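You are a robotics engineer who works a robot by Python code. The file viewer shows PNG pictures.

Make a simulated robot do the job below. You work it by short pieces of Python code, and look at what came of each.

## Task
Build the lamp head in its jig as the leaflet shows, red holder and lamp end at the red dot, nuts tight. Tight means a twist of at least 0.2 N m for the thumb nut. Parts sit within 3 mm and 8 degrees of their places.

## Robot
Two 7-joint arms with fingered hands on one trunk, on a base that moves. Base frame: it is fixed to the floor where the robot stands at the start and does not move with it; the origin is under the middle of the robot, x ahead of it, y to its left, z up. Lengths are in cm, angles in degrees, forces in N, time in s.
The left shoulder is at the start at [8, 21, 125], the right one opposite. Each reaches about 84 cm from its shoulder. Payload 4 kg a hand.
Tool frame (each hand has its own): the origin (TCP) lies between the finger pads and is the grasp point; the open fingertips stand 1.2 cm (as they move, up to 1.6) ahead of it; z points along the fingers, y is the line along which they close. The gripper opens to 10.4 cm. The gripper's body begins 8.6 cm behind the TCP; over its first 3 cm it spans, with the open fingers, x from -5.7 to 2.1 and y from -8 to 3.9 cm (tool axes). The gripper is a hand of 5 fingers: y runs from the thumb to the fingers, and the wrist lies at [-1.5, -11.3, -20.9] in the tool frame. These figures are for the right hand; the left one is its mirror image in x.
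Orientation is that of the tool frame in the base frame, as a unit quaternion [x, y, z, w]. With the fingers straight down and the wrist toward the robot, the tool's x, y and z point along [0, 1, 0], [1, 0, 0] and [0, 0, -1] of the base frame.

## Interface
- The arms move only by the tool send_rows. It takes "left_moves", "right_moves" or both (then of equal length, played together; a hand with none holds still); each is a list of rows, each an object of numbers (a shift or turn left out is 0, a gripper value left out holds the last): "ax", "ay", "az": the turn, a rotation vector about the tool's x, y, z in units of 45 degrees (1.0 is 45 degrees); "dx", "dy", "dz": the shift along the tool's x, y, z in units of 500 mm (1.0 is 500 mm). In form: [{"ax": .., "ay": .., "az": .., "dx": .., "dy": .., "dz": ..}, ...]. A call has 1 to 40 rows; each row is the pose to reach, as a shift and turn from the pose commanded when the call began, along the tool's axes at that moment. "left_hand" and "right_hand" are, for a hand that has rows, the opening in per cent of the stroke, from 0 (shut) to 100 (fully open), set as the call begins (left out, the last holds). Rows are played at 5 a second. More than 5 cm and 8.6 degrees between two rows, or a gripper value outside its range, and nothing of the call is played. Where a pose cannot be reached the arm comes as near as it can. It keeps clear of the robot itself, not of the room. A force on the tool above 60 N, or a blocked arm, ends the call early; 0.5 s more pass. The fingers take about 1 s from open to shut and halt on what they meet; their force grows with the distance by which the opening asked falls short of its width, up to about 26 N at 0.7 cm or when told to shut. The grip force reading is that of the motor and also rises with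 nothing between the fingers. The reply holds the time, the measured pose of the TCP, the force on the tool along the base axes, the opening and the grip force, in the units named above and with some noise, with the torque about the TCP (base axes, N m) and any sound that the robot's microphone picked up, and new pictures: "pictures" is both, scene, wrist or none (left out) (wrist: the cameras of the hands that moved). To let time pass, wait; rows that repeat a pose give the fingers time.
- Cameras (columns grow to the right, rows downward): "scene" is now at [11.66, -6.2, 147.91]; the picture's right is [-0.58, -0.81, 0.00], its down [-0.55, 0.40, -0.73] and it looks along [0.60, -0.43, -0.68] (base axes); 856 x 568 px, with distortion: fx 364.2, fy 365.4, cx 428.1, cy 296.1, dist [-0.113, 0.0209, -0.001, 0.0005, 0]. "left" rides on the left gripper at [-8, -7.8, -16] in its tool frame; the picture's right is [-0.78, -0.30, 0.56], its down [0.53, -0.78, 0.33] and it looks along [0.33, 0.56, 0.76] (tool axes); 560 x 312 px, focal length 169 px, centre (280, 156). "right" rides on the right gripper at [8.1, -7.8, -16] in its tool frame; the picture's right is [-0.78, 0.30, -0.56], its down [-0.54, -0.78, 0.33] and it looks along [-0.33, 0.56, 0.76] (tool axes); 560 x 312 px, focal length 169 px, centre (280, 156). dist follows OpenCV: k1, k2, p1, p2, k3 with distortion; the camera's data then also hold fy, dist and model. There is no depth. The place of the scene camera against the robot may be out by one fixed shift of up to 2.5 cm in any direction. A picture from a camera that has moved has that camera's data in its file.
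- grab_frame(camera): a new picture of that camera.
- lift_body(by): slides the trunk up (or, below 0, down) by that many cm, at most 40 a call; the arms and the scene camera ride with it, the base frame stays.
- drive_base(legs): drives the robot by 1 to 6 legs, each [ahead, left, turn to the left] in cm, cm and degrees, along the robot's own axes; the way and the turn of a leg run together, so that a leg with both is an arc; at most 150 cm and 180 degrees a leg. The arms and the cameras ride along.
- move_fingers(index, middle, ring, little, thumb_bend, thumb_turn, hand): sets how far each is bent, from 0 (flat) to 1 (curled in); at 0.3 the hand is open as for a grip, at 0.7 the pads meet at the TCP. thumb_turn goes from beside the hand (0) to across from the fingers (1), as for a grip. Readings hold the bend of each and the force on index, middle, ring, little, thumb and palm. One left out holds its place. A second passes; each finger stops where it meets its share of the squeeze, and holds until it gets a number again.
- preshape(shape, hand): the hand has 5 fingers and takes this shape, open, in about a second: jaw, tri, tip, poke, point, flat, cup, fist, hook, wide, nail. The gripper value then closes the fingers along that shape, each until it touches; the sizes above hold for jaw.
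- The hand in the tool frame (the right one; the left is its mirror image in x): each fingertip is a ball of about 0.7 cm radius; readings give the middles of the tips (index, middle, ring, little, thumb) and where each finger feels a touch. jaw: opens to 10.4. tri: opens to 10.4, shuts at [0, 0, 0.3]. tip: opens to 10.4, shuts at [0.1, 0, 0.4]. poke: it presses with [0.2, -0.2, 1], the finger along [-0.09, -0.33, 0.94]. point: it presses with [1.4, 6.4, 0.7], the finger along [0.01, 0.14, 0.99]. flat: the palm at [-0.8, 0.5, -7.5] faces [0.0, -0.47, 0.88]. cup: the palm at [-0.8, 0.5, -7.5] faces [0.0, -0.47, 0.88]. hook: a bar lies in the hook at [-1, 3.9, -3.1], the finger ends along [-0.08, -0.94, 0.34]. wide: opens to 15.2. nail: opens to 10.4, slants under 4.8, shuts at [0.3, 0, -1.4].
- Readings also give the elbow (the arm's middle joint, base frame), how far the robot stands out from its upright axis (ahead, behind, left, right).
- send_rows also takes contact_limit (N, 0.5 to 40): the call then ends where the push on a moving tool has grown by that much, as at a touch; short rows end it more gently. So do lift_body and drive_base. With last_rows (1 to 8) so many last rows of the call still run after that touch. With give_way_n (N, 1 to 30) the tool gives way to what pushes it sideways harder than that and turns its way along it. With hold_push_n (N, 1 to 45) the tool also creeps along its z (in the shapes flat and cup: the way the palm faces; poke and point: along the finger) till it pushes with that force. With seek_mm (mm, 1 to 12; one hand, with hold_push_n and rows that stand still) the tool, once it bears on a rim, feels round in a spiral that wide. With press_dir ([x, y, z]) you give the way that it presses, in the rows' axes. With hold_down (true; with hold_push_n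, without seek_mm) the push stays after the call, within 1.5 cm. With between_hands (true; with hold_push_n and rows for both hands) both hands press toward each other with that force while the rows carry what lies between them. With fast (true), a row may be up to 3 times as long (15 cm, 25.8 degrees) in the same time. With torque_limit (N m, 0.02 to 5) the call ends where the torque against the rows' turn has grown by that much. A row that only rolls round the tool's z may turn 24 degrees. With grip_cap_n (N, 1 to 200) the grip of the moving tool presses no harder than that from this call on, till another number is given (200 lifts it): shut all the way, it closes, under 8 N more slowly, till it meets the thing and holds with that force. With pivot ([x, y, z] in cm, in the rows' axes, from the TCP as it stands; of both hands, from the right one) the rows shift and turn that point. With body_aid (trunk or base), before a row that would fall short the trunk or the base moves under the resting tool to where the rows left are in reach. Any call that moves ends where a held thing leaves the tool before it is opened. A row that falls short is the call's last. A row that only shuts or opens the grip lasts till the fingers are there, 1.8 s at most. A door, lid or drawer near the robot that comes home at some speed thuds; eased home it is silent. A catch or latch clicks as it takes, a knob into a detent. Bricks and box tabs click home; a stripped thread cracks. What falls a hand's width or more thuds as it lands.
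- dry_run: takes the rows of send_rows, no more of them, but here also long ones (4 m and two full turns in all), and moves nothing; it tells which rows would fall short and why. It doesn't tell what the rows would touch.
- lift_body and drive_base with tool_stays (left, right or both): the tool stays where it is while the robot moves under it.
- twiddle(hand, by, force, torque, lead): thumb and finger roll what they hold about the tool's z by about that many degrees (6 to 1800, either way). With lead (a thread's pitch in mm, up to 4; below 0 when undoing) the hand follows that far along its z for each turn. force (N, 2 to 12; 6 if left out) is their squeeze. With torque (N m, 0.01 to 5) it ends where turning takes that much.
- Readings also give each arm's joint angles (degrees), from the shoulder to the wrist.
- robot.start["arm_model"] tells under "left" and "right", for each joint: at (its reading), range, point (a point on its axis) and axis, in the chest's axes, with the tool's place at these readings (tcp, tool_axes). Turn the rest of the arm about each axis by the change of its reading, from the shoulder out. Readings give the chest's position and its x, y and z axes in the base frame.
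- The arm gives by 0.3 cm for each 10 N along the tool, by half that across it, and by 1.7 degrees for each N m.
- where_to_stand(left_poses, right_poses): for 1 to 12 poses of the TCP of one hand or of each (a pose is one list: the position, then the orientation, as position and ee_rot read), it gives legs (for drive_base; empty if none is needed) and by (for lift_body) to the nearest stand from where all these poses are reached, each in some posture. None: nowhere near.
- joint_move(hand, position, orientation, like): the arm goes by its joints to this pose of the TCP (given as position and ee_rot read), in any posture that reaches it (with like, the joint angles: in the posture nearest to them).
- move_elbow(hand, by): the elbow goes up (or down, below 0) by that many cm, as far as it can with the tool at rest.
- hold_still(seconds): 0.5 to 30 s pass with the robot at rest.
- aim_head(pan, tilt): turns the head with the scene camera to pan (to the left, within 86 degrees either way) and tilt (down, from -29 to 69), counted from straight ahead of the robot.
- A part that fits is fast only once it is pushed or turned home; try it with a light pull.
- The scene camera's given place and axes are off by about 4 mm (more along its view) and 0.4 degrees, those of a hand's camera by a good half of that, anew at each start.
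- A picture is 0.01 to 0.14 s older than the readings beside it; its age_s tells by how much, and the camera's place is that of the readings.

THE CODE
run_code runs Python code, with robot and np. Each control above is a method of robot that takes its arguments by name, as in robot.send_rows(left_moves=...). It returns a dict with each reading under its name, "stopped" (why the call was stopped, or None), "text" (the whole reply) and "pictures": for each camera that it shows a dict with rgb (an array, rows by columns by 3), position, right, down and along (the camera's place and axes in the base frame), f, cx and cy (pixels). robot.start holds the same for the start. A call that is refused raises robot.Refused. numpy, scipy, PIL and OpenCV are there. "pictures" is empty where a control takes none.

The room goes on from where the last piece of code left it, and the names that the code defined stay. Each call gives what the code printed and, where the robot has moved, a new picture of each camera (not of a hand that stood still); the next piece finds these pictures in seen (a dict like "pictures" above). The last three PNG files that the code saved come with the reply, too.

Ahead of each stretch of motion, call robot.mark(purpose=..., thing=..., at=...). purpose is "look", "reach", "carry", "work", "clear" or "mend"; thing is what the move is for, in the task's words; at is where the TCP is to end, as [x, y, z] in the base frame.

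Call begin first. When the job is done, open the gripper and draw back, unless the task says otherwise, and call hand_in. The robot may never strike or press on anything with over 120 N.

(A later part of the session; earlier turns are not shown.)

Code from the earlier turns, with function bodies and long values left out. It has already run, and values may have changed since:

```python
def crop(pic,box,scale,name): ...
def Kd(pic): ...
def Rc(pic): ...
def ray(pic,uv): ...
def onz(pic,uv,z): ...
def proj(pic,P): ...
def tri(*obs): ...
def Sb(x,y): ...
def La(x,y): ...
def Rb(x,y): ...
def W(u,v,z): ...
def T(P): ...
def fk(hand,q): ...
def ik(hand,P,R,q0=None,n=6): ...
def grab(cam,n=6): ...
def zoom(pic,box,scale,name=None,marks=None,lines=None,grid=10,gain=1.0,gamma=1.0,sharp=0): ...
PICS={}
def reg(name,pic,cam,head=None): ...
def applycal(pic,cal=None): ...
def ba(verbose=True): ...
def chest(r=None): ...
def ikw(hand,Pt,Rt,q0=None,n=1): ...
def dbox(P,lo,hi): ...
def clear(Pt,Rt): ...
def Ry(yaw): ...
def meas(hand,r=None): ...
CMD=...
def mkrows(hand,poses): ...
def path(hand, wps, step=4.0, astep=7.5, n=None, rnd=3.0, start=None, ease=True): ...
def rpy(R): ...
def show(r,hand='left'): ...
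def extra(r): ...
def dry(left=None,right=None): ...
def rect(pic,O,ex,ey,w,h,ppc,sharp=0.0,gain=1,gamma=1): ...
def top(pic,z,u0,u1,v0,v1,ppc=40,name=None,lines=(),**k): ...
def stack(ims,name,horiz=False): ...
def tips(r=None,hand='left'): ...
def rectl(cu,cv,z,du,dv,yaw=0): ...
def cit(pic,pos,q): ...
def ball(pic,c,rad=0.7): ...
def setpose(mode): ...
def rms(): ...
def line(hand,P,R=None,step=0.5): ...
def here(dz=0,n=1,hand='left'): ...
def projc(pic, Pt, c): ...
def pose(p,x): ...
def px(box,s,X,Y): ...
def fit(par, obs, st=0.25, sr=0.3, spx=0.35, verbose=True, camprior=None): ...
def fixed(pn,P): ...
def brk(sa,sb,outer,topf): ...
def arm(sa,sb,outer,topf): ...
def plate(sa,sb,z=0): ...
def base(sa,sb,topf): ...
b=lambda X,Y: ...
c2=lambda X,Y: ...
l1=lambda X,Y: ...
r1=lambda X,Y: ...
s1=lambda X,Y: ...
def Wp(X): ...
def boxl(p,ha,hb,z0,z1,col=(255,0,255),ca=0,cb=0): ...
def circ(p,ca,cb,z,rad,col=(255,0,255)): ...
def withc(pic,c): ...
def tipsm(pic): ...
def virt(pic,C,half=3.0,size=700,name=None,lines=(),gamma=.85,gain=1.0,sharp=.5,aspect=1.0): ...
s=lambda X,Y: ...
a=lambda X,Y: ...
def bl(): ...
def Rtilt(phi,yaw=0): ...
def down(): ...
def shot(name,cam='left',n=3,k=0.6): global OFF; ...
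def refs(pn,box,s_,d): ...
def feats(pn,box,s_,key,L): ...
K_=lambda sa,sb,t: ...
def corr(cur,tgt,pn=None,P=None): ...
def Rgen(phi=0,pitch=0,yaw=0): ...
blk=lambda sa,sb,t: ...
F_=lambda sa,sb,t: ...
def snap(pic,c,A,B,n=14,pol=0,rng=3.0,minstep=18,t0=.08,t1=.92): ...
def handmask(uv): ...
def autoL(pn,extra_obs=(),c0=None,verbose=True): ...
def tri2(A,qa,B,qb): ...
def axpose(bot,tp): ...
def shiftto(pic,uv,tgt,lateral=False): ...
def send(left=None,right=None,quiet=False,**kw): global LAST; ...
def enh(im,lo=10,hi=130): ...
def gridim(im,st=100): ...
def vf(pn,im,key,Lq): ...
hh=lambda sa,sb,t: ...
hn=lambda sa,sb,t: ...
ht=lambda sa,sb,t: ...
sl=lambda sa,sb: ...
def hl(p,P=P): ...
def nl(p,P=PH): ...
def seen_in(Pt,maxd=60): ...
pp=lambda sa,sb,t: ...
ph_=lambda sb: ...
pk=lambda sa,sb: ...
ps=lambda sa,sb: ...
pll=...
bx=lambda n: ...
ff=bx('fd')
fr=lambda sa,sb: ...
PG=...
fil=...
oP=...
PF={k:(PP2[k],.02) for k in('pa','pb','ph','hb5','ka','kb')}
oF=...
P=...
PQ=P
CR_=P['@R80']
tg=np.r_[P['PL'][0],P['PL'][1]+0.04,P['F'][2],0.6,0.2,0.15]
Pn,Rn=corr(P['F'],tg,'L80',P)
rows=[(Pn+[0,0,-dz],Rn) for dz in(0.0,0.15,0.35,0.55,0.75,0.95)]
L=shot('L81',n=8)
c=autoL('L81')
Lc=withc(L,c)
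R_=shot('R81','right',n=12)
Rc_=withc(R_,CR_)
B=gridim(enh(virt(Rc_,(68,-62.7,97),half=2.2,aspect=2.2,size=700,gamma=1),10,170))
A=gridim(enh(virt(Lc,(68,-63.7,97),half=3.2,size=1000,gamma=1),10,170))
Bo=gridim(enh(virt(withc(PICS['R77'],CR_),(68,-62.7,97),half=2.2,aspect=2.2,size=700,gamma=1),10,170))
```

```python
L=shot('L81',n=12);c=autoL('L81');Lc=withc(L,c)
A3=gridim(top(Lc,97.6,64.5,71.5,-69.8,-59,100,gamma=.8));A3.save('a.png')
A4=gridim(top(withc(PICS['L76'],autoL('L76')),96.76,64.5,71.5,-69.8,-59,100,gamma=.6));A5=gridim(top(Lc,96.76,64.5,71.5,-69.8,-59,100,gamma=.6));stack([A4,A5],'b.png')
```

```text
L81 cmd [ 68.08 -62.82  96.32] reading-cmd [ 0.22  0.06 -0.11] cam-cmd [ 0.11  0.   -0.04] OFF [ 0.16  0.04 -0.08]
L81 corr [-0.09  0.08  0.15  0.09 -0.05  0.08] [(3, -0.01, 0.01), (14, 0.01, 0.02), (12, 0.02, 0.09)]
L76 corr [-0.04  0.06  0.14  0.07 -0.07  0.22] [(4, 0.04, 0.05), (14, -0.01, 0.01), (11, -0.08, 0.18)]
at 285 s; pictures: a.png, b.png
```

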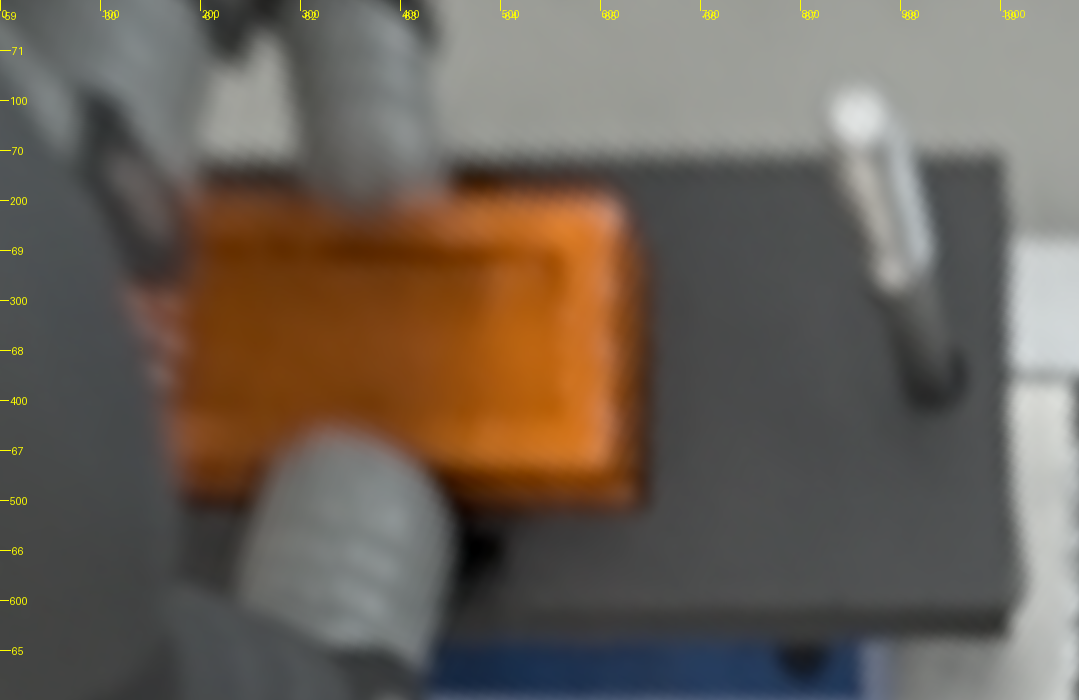

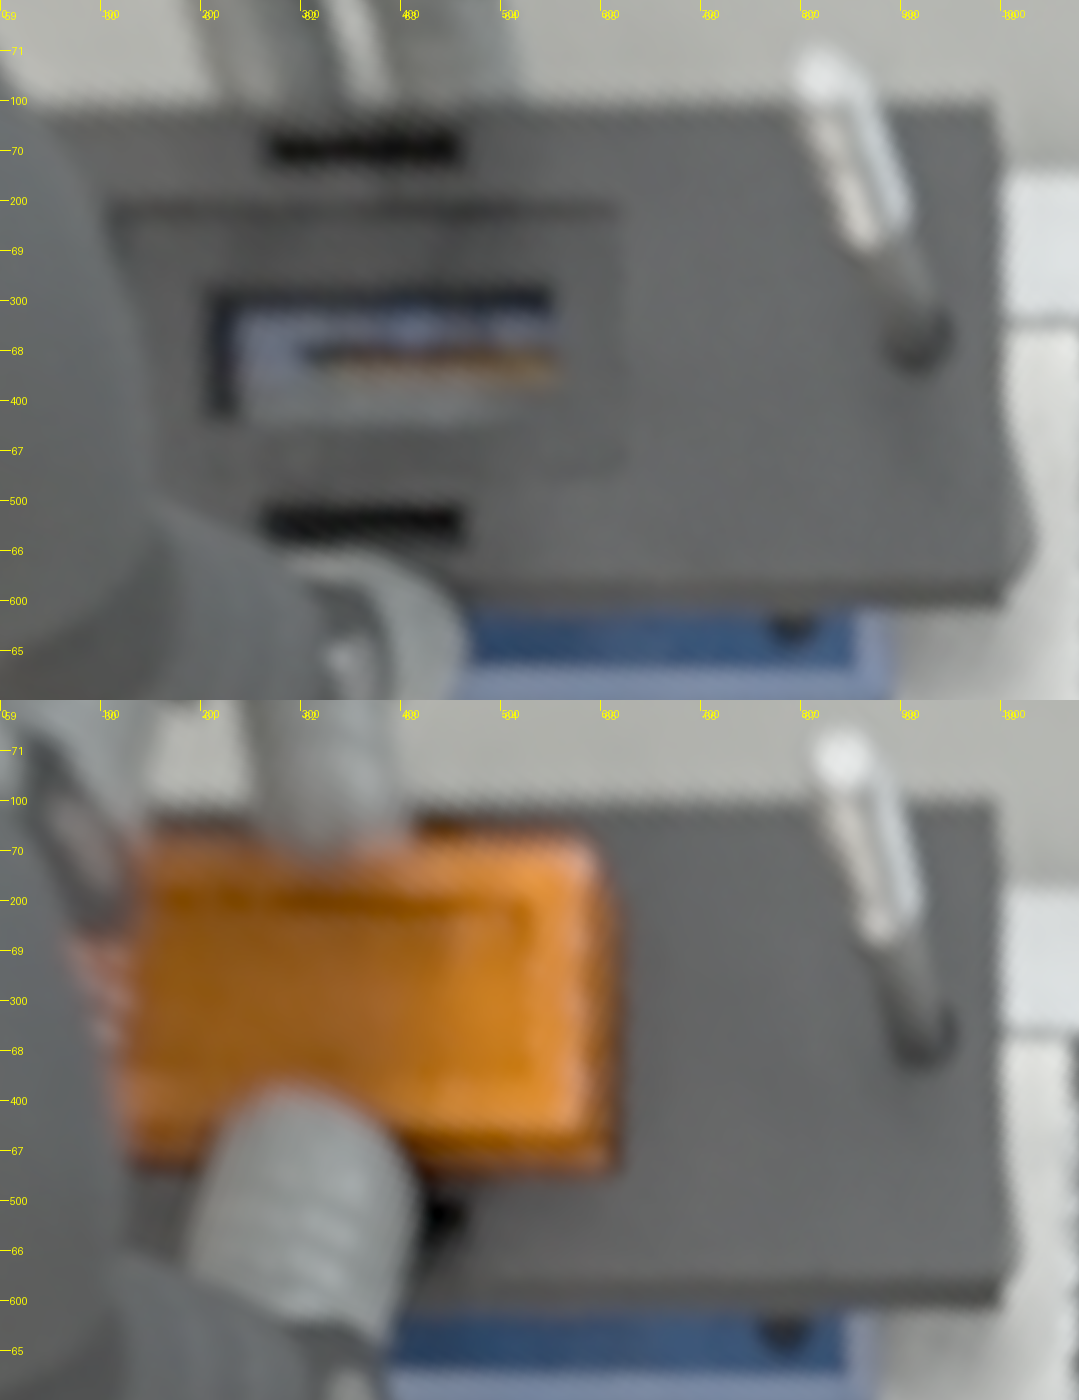

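```python
robot.mark(purpose='work',thing='orange filter',at=[float(x) for x in W(68.0,-62.87,96.1)])
P0=CMD['left'][0].copy();R0=CMD['left'][1]
rows=[(P0+[du,dv,0],R0) for du,dv in((-.04,-.01),(-.08,-.03),(-.12,-.05),(-.15,-.08),(-.11,-.06),(-.1,-.05))]
r=send(left=rows,hold_push_n=1.5,press_dir=down())
print(CMD['left'][0]-P0)
L=shot('L82',n=8);R_=shot('R82','right',n=8)
c=autoL('L82');Lc=withc(L,c);Rc_=withc(R_,CR_)
B=gridim(enh(virt(Rc_,(68,-62.7,97),half=2.2,aspect=2.2,size=700,gamma=1),10,170));B.save('a.png')
A3=gridim(top(Lc,97.6,64.5,71.5,-69.8,-59,100,gamma=.8));A3.save('b.png')
```

```text
left t 286.4 stop: None | P [ 68.11 -62.83  96.1 ] rot [-1.25 -0.38 -0.76] dCmd [ 0.12  0.04 -0.08] F [ 0.13 -0.06  1.1 ] Tq [ 0.02 -0.   -0.01] w 2.18 gf 6.1 ff [8.7, 0.0, 0.0, 0.0, 8.2, 0.0]
   > left_touch: [[-0.1, 1.29, -1.1], -, -, -, [-0.07, -1.46, -1.25]]
   > left joints allow a turn about the tool's z of: [130.0, -50.0]
[-0.1  -0.05 -0.14]
L82 cmd [ 67.98 -62.87  96.18] reading-cmd [ 0.12  0.04 -0.08] cam-cmd [ 0.12 -0.11 -0.01] OFF [ 0.13 -0.01 -0.06]
L82 corr [-0.06  0.13  0.14  0.07 -0.07  0.12] [(4, 0.26, 0.31), (14, -0.01, 0.01), (11, -0.01, 0.12)]
at 286 s; pictures: scene, a.png, b.png
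```

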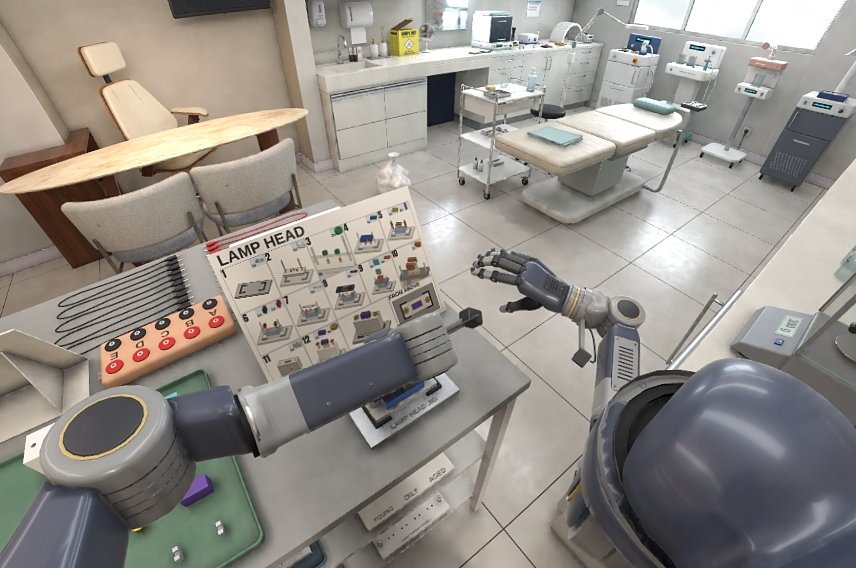

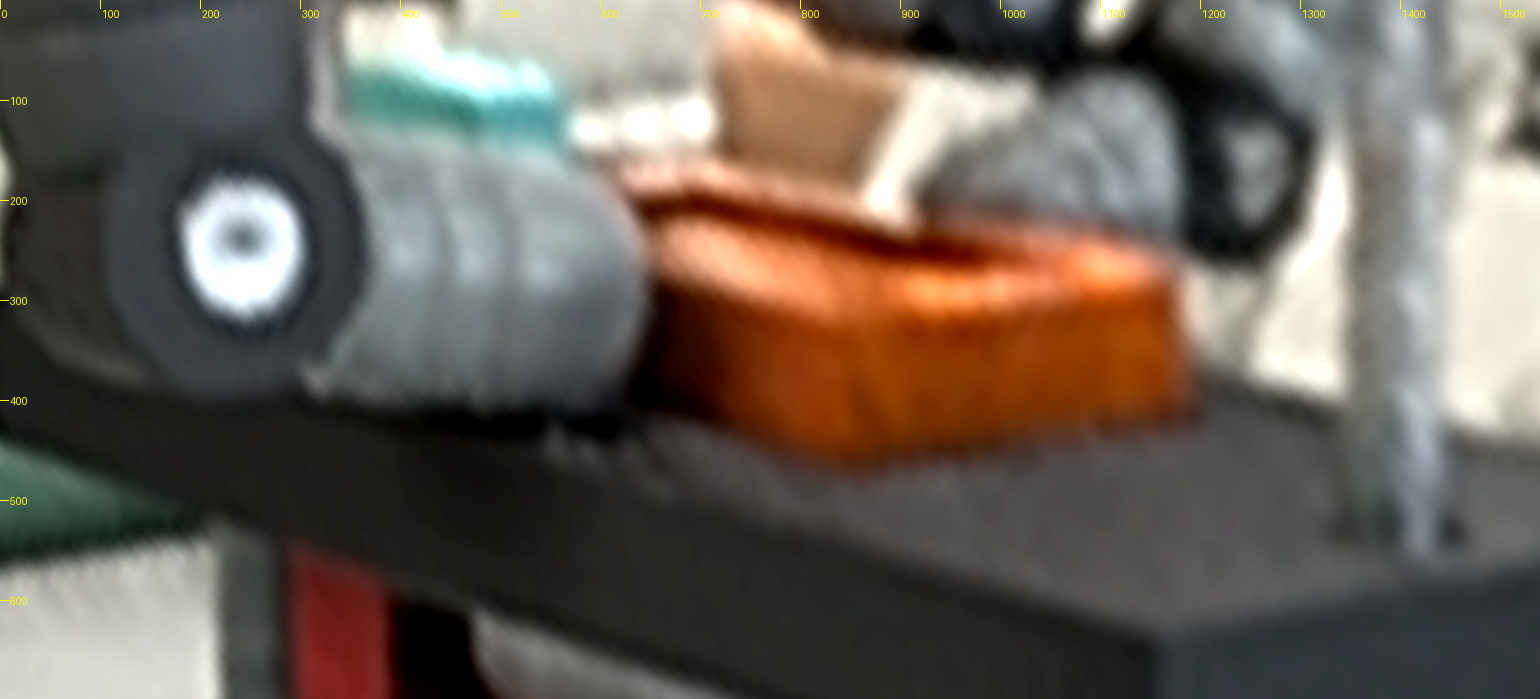

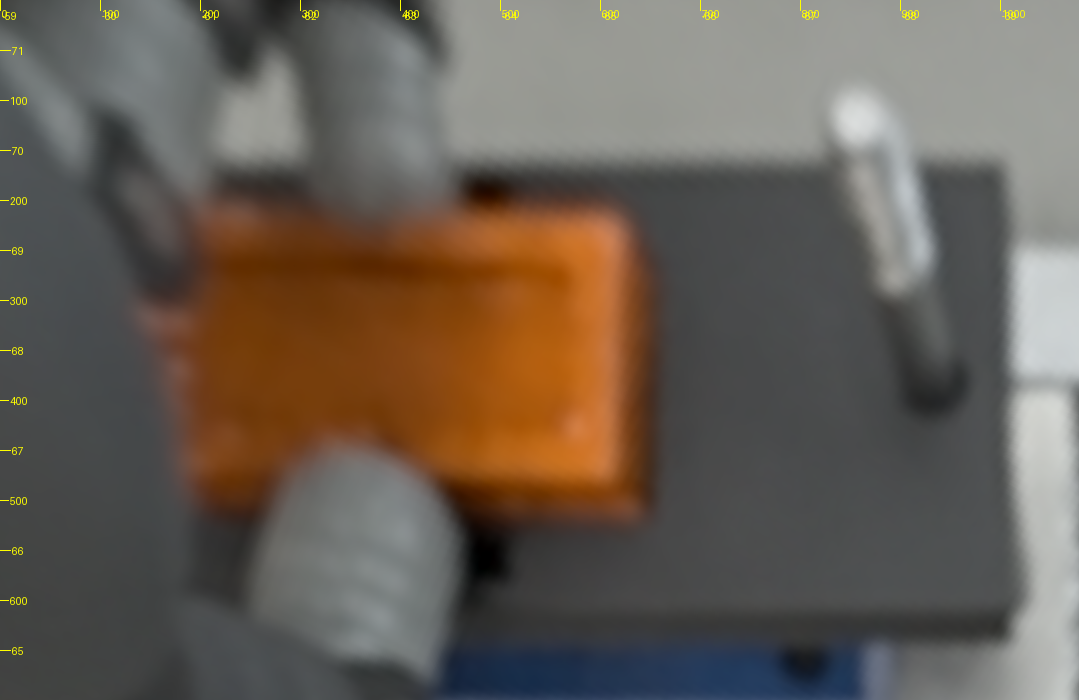

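```python
robot.mark(purpose='clear',thing='orange filter',at=[float(x) for x in W(68.0,-62.87,99.5)])
P0=CMD['left'][0].copy();R0=CMD['left'][1]
r=send(left=[(P0+[0,0,dz],R0) for dz in(0.06,0.08,0.12,0.7,2.0,3.4)],left_hand=36)
L=shot('L83',n=8);R_=shot('R83','right',n=8)
c=autoL('L83');Lc=withc(L,c);Rc_=withc(R_,CR_)
B=gridim(enh(virt(Rc_,(68,-62.7,97),half=2.2,aspect=2.2,size=700,gamma=1),10,170));B.save('a.png')
A3=gridim(top(Lc,97.4,64.5,71.5,-69.8,-59,100,gamma=.8));A3.save('b.png')
```

```text
left t 288.9 stop: None | P [ 68.15 -62.76  99.46] rot [-1.06 -0.51 -0.92] dCmd [ 0.16  0.11 -0.12] F [ 0.03  0.22 -0.1 ] Tq [ 0.01 -0.01  0.  ] w 3.76 gf 0.1 ff [0.0, 0.0, 0.0, 0.0, 0.1, 0.0]
   > left joints allow a turn about the tool's z of: [130.0, -50.0]
L83 cmd [ 67.98 -62.87  99.58] reading-cmd [ 0.16  0.11 -0.12] cam-cmd [ 0.18 -0.04 -0.09] OFF [ 0.15  0.02 -0.09]
L83 corr [-0.03  0.04  0.23  0.08 -0.09  0.15] [(4, 0.02, 0.02), (14, -0.02, 0.02), (12, -0.04, 0.15)]
at 289 s; pictures: scene, left, a.png, b.png
```

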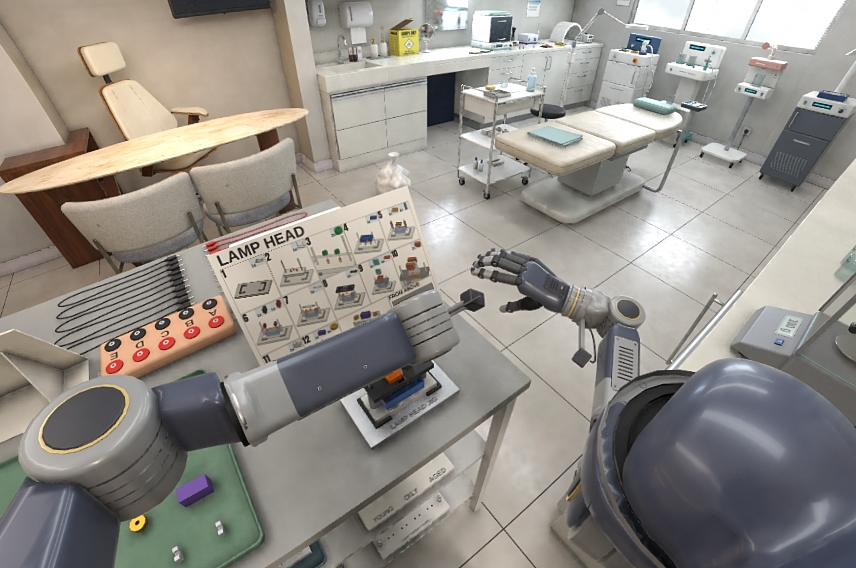

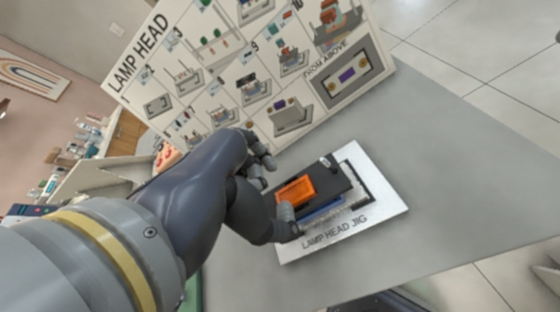

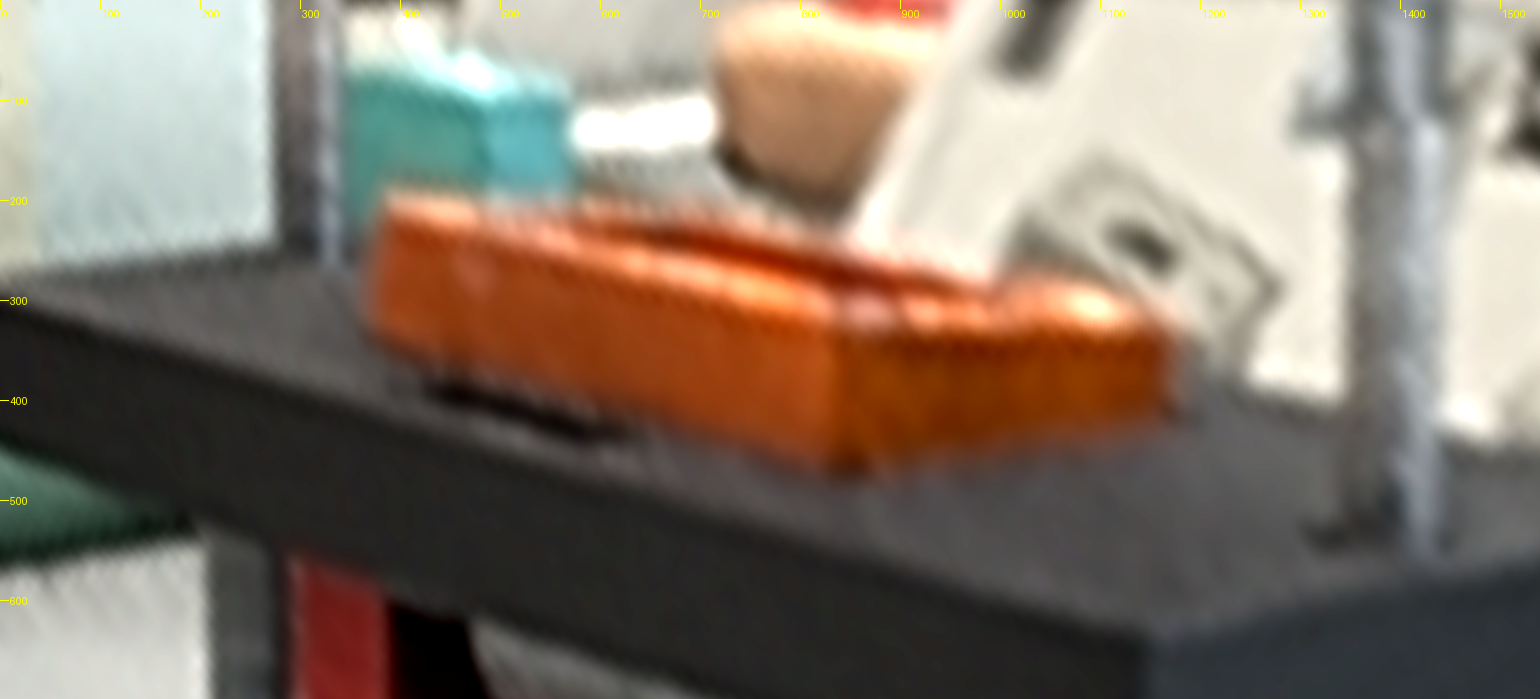

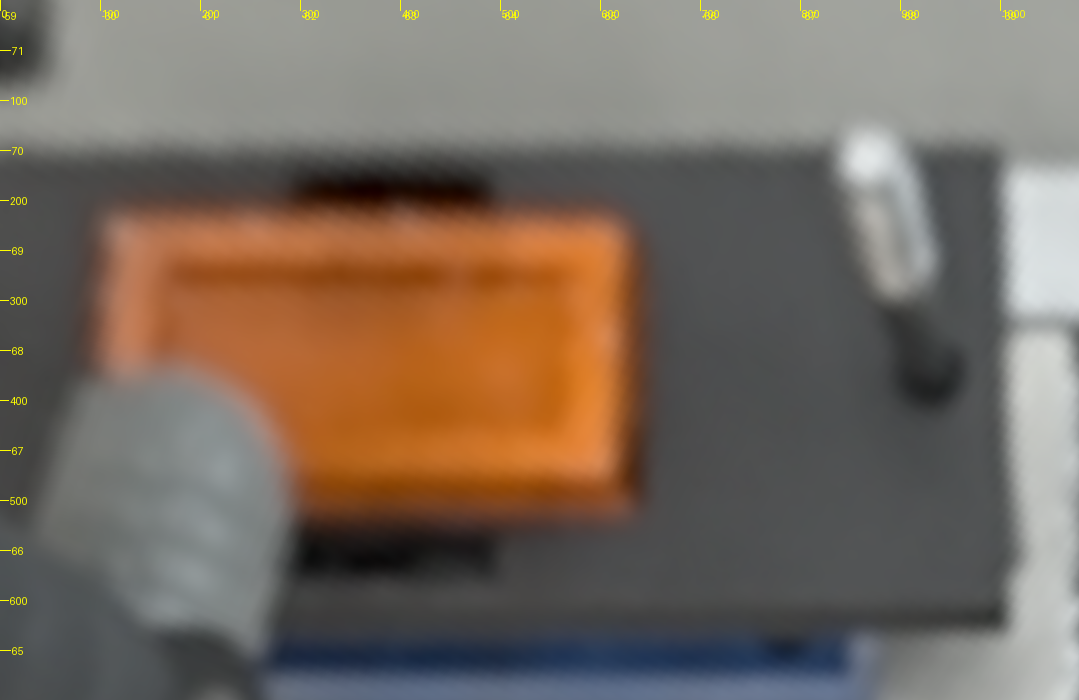

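```python
robot.mark(purpose='mend',thing='orange filter',at=[float(x) for x in W(68.8,-62.7,96.4)])
R0=Ry(0)
r=send(left=[(np.array(p_),R0) for p_ in((68.1,-62.75,98.2),(68.2,-62.7,97.0),(68.3,-62.7,96.45))])
r=send(left=[(np.array([u_,-62.7,96.4]),R0) for u_ in(68.42,68.54,68.66,68.78,68.9,69.0)],contact_limit=1.5)
print(CMD['left'][0])
R_=shot('R84','right',n=8);Rc_=withc(R_,CR_)
B=gridim(enh(virt(Rc_,(68,-62.7,97),half=2.2,aspect=2.2,size=700,gamma=1),10,170));B.save('a.png')
```

```text
left t 290.0 stop: None | P [ 68.45 -62.52  96.22] rot [ 0.35 -0.1   0.16] dCmd [ 0.15  0.18 -0.23] F [-0.05 -0.44  0.1 ] Tq [ 0.01  0.03 -0.01] w 3.76 gf 0.0 ff [0.0, 0.1, 0.1, 0.0, 0.0, 0.0]
   > left joints allow a turn about the tool's z of: [130.0, -50.0]
left t 291.9 stop: stopped in row 6 (left hand): the force on the tool changed by as much as was asked; the commanded pose now lies on the row's line, as far along as the tool got | P [ 69.09 -62.64  96.41] rot [ 0.28 -0.2   0.07] dCmd [0.15 0.06 0.01] F [-1.08  0.04  0.  ] Tq [-0.02 -0.02 -0.03] w 3.8 gf 0.1 ff [0.1, 0.0, 0.0, 0.1, 1.7, 0.0]
   > left_touch: [-, -, -, -, [-0.05, -2.12, -1.1]]
   > left joints allow a turn about the tool's z of: [130.0, -50.0]
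   > stopped in row 6 (left hand): the force on the tool changed by as much as was asked; the commanded pose now lies on the row's line, as far along as the tool got
[ 68.93 -62.7   96.4 ]
at 292 s; pictures: scene, left, a.png
```

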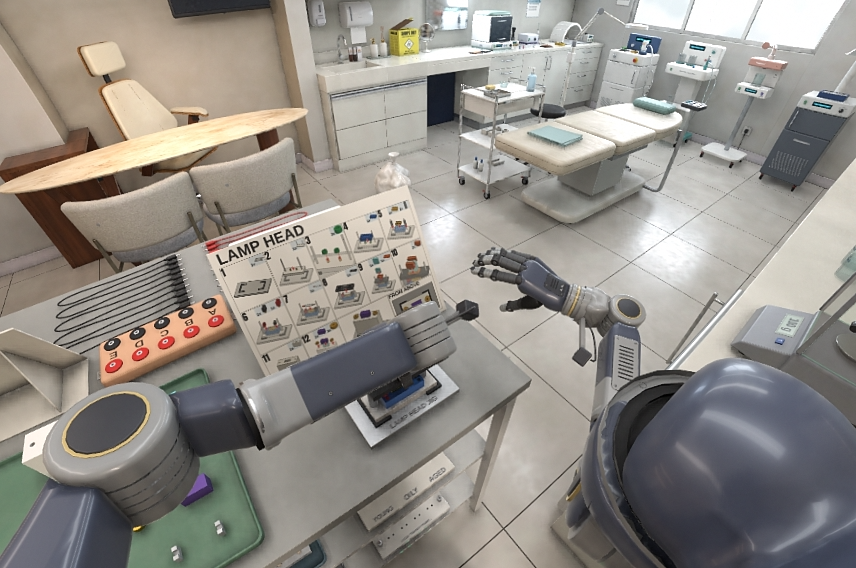

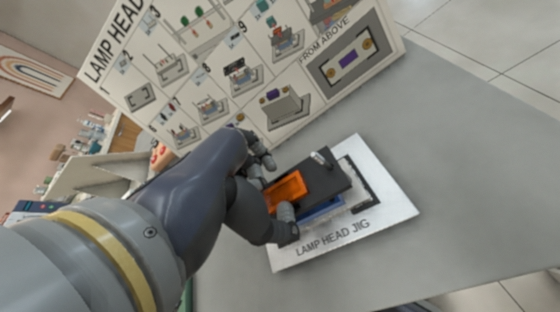

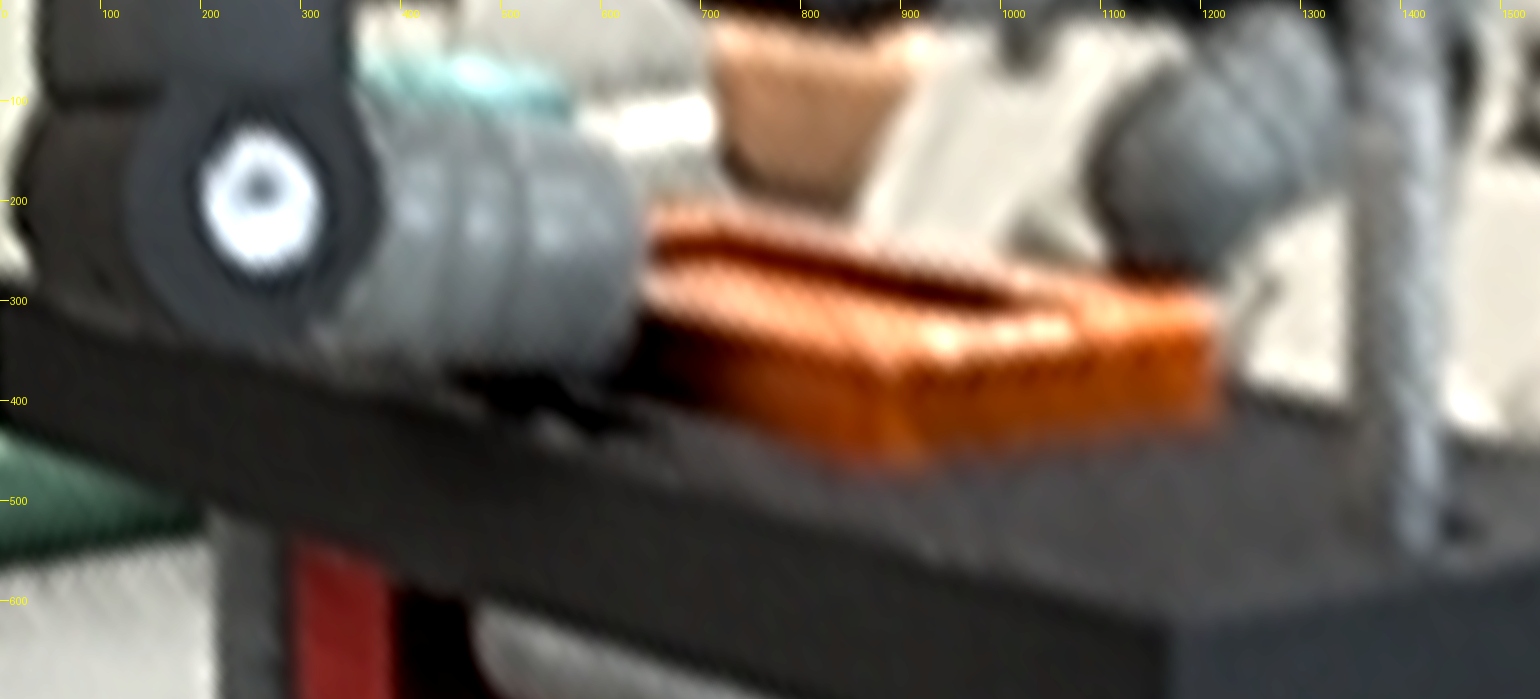

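```python
robot.mark(purpose='reach',thing='light guide',at=[float(x) for x in W(90.35,-24.85,92.0)])
Rg=Ry(1.0)
rows=[(np.array([68.6,-62.7,96.5]),Ry(0))]+path('left',[((68.5,-62.7,103),None),((71,-42,103),Rg),((88,-26,99),None),((90,-24.9,97.3),None)],step=4.5,rnd=2.5,start=(np.array([68.6,-62.7,96.5]),Ry(0)))
d=robot.dry_run(left_moves=mkrows('left',rows+[(np.array([90.35,-24.85,z_]),Rg) for z_ in(94.5,92)]))['text'];print(len(rows),d[:130])
if d.startswith('every'):
    r=send(left=rows)
    if not r['stopped']:
        LAST=robot.preshape(shape='tri',hand='left');show(LAST)
        r=send(left=line('left',(90.35,-24.85,94.4),step=0.6),left_hand=34)
        L=shot('L85',n=6);R_=shot('R85','right',n=8);Rc_=withc(R_,CR_)
        def gul(p,P=PG): return boxl(p,P['gd'][0]-.03,P['gd'][1]-.02,0,P['gd'][2])
        A=gridim(virt(L,(90.3,-24.8,92),half=4,size=800,gamma=.8,lines=gul(PG['G'])+[(ball(L,W(*t)),(0,255,255)) for t in tipsm(L)[[0,1,4]]]));A.save('a.png');print(tipsm(L))
        B=gridim(enh(virt(Rc_,(68,-62.7,97),half=2.2,aspect=2.2,size=700,gamma=1),10,170));B.save('b.png')
```

```text
15 every row is in reach
left fingertips at the last pose, as now bent (base frame): [[79.2, -54.8, 93.5], [76.7, -52.8, 96.8], [76.9
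left t 296.0 stop: None | P [ 90.02 -24.78  97.28] rot [-0.01 -0.41  1.06] dCmd [ 0.02  0.12 -0.02] F [ 0.35 -0.09  0.  ] Tq [ 0.02  0.02 -0.01] w 3.8 gf 0.0 ff [0.0, 0.0, 0.1, 0.0, 0.1, 0.1]
   > left joints allow a turn about the tool's z of: [80.0, -80.0]
left t 296.9 stop: None | P [ 90.02 -24.81  97.28] rot [ 0.06 -0.32  1.06] dCmd [ 0.02  0.09 -0.02] F [-0.34 -0.23  0.  ] Tq [0.01 0.03 0.  ] w 9.55 gf 0.0 ff [0.1, 0.0, 0.1, 0.0, 0.0, 0.1]
left t 298.6 stop: None | P [ 90.28 -24.7   94.46] rot [ 0.06 -0.32  1.06] dCmd [-0.07  0.15  0.06] F [-0.03  0.09 -0.4 ] Tq [ 0.03 -0.02 -0.05] w 3.74 gf 1.4 ff [0.1, 0.0, 0.0, 0.0, 0.1, 0.0]
   > left joints allow a turn about the tool's z of: [80.0, -80.0]
L85 cmd [ 90.35 -24.85  94.4 ] reading-cmd [-0.07  0.15  0.06] cam-cmd [-0.09 -0.22  0.03] OFF [ 0.01 -0.02 -0.01]
[[ 92.7  -25.62  94.  ]
 [ 92.63 -23.98  94.02]
 [ 89.59 -22.37  99.99]
 [ 89.46 -21.36 100.69]
 [ 87.5  -24.95  94.11]]
at 299 s; pictures: scene, left, a.png, b.png
```

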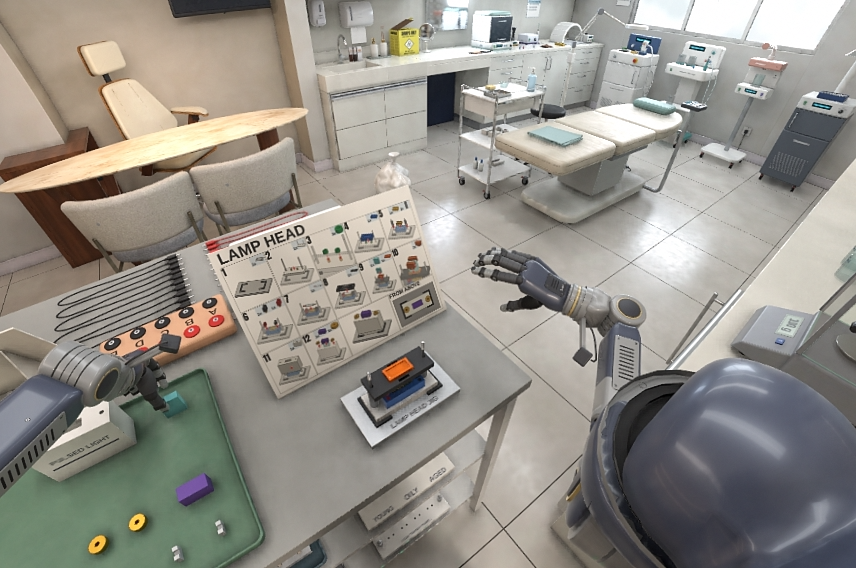

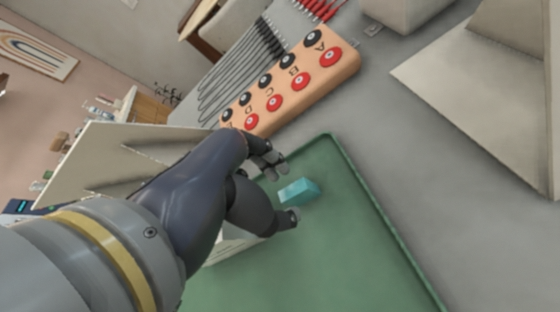

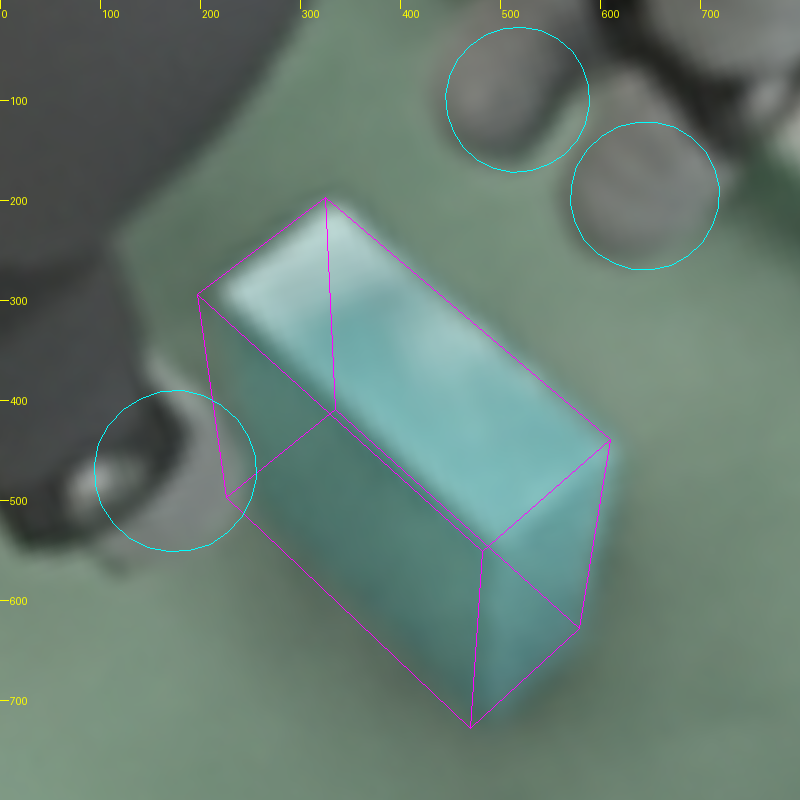

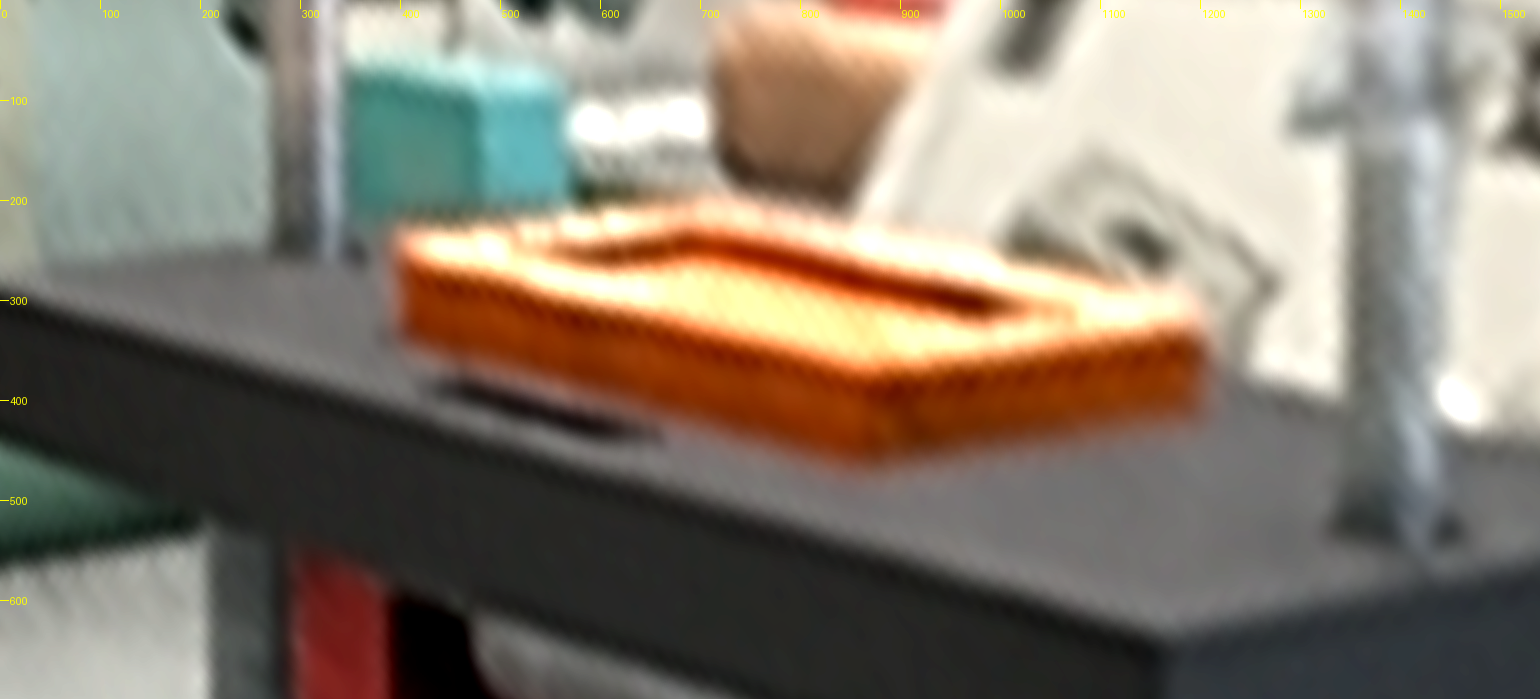

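```python
r=send(left=line('left',(90.58,-24.95,91.9),step=0.9),contact_limit=3)
if not r['stopped']:
    r=send(left=here(0,4),left_hand=0,grip_cap_n=10);print(tips())
    if not r['stopped']:
        robot.mark(purpose='carry',thing='light guide',at=[float(x) for x in W(68.3,-62.8,100.4)])
        r=send(left=line('left',CMD['left'][0]+[0,0,2.1],step=0.7))
    L=shot('L86',n=6);A=gridim(virt(L,(90.3,-24.8,93),half=4,size=800,gamma=.8,lines=gul(PG['G']+[.08,-.09,2.1,0,0,0])));A.save('a.png')
```

```text
left t 300.1 stop: None | P [ 90.74 -24.75  91.91] rot [ 0.06 -0.32  1.06] dCmd [0.16 0.2  0.01] F [-0.08 -0.67  0.7 ] Tq [-0.    0.01 -0.01] w 3.58 gf 0.0 ff [0.1, 0.0, 0.0, 0.0, 0.0, 0.0]
   > left joints allow a turn about the tool's z of: [70.0, -70.0]
left t 302.2 stop: None | P [ 90.59 -24.88  91.92] rot [ 0.15 -0.39  1.06] dCmd [0.01 0.07 0.02] F [0.5  0.07 0.1 ] Tq [-0.01  0.02 -0.01] w 1.09 gf 9.9 ff [4.6, 5.1, 0.0, 0.0, 9.7, 0.0]
   > left_mean force: [-0.03, -0.08, -0.02]
   > left_touch: [[-0.92, 0.61, 0.37], [0.94, 0.53, 0.38], -, -, [0.01, -0.97, 0.29]]
   > right_mean force: [0.0, -0.28, 0.06]
   > left joints allow a turn about the tool's z of: [70.0, -70.0]
[[ 91.73 -25.75  91.52]
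 [ 91.6  -23.9   91.45]
 [ 89.75 -22.41  97.99]
 [ 89.73 -21.31  98.59]
 [ 89.02 -24.99  91.55]]
left t 303.2 stop: None | P [ 90.72 -24.93  94.05] rot [ 0.15 -0.39  1.06] dCmd [0.14 0.02 0.05] F [ 1.1   0.18 -2.  ] Tq [ 0.02  0.01 -0.02] w 1.08 gf 10.2 ff [4.6, 4.8, 0.0, 0.0, 9.5, 0.0]
   > left_touch: [[-0.85, 0.56, 0.42], [0.95, 0.63, 0.34], -, -, [-0.07, -1.0, 0.38]]
   > left joints allow a turn about the tool's z of: [70.0, -80.0]
L86 cmd [ 90.58 -24.95  94.  ] reading-cmd [0.14 0.02 0.05] cam-cmd [ 0.02 -0.02  0.08] OFF [ 0.05 -0.01  0.04]
at 303 s; pictures: scene, left, a.png
```

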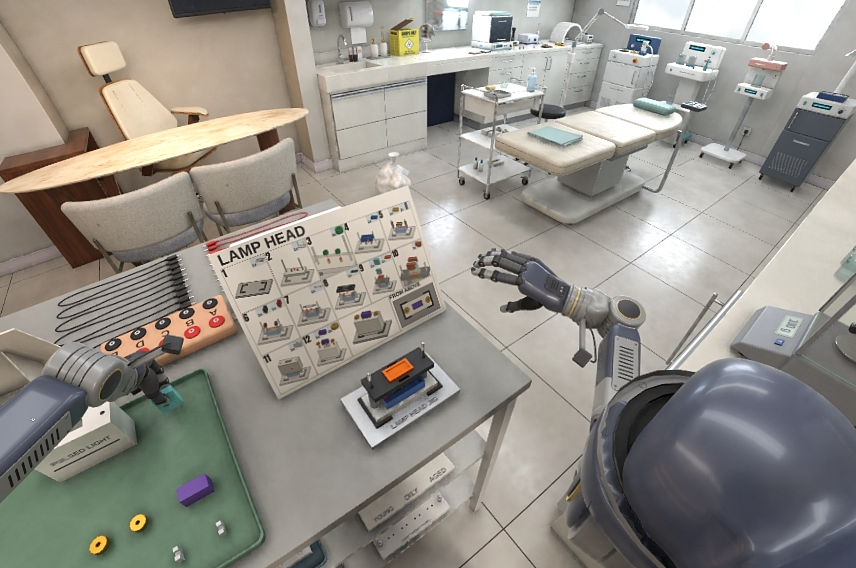

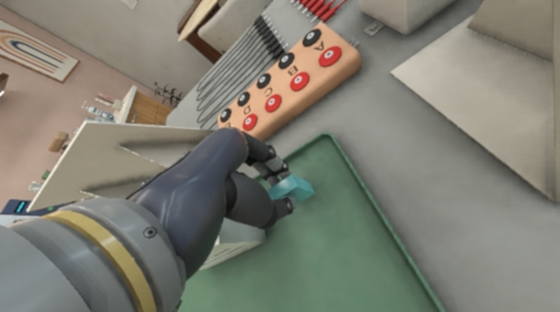

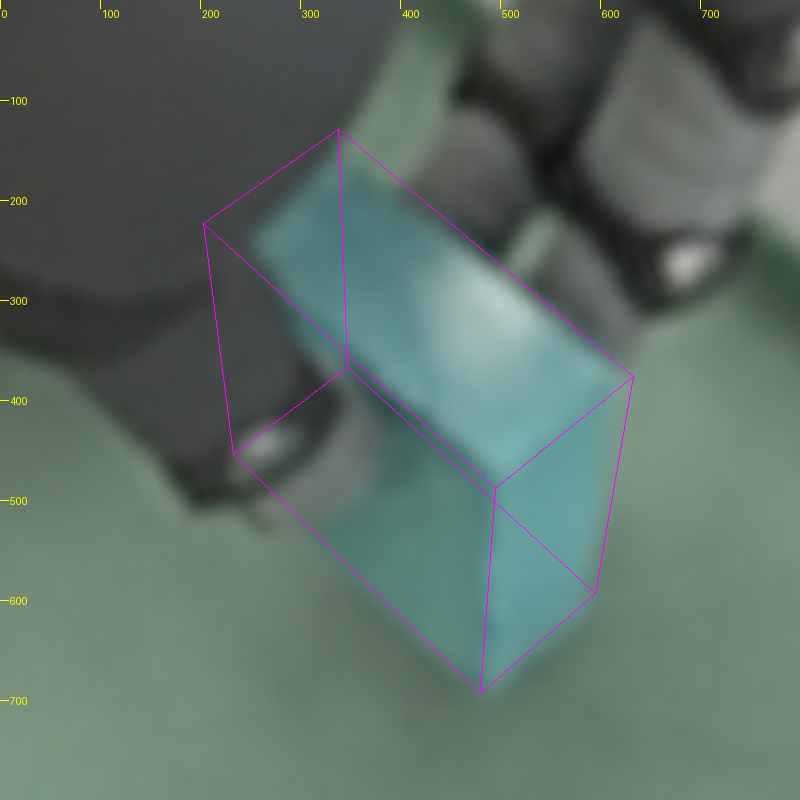

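```python
rows=path('left',[((87,-26,100),None),((71,-41,105.8),Ry(0)),((68.4,-62.2,106),None),((68.4,-62.75,103),None),((68.4,-62.75,101.4),None)],step=4.3,rnd=2.2)
d=robot.dry_run(left_moves=mkrows('left',rows))['text'];print(len(rows),d[:30],[p_ for p_,_ in rows[-6:]])
if d.startswith('every'):
    r=send(left=rows)
    L=shot('L87',n=8);R_=shot('R87','right',n=8)
    c=autoL('L87');Lc=withc(L,c);Rc_=withc(R_,CR_)
    A=gridim(virt(Lc,(68,-64,99),half=5,size=1000,gamma=.8));B=gridim(virt(Rc_,(68,-62.7,99),half=4,aspect=1.6,size=960,gamma=.8))
    A.save('a.png');B.save('b.png')
```

```text
15 every row is in reach
left fin [array([ 69.92, -49.78, 105.88]), array([ 69.43, -53.76, 105.92]), array([ 68.95, -57.75, 105.96]), array([ 68.48, -61.64, 105.51]), array([ 68.4, -62.7, 102.8]), array([ 68.4 , -62.75, 101.4 ])]
left t 307.3 stop: None | P [ 68.44 -62.72 101.31] rot [-0.04 -0.25  0.32] dCmd [ 0.04  0.03 -0.09] F [ 0.41  0.04 -0.7 ] Tq [0.   0.   0.01] w 1.08 gf 10.2 ff [4.2, 5.5, 0.0, 0.0, 9.7, 0.1]
   > left_touch: [[-0.91, 0.56, 0.39], [0.77, 0.64, 0.33], -, -, [0.0, -1.05, 0.31]]
   > left joints allow a turn about the tool's z of: [130.0, -50.0]
L87 cmd [ 68.4  -62.75 101.4 ] reading-cmd [ 0.04  0.03 -0.09] cam-cmd [ 0.   -0.13 -0.12] OFF [ 0.03 -0.03 -0.05]
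L87 corr [-0.05  0.06  0.14  0.09 -0.06  0.08] [(3, 0.06, 0.06), (14, -0.01, 0.02), (12, -0.04, 0.12)]
at 307 s; pictures: scene, left, a.png, b.png
```

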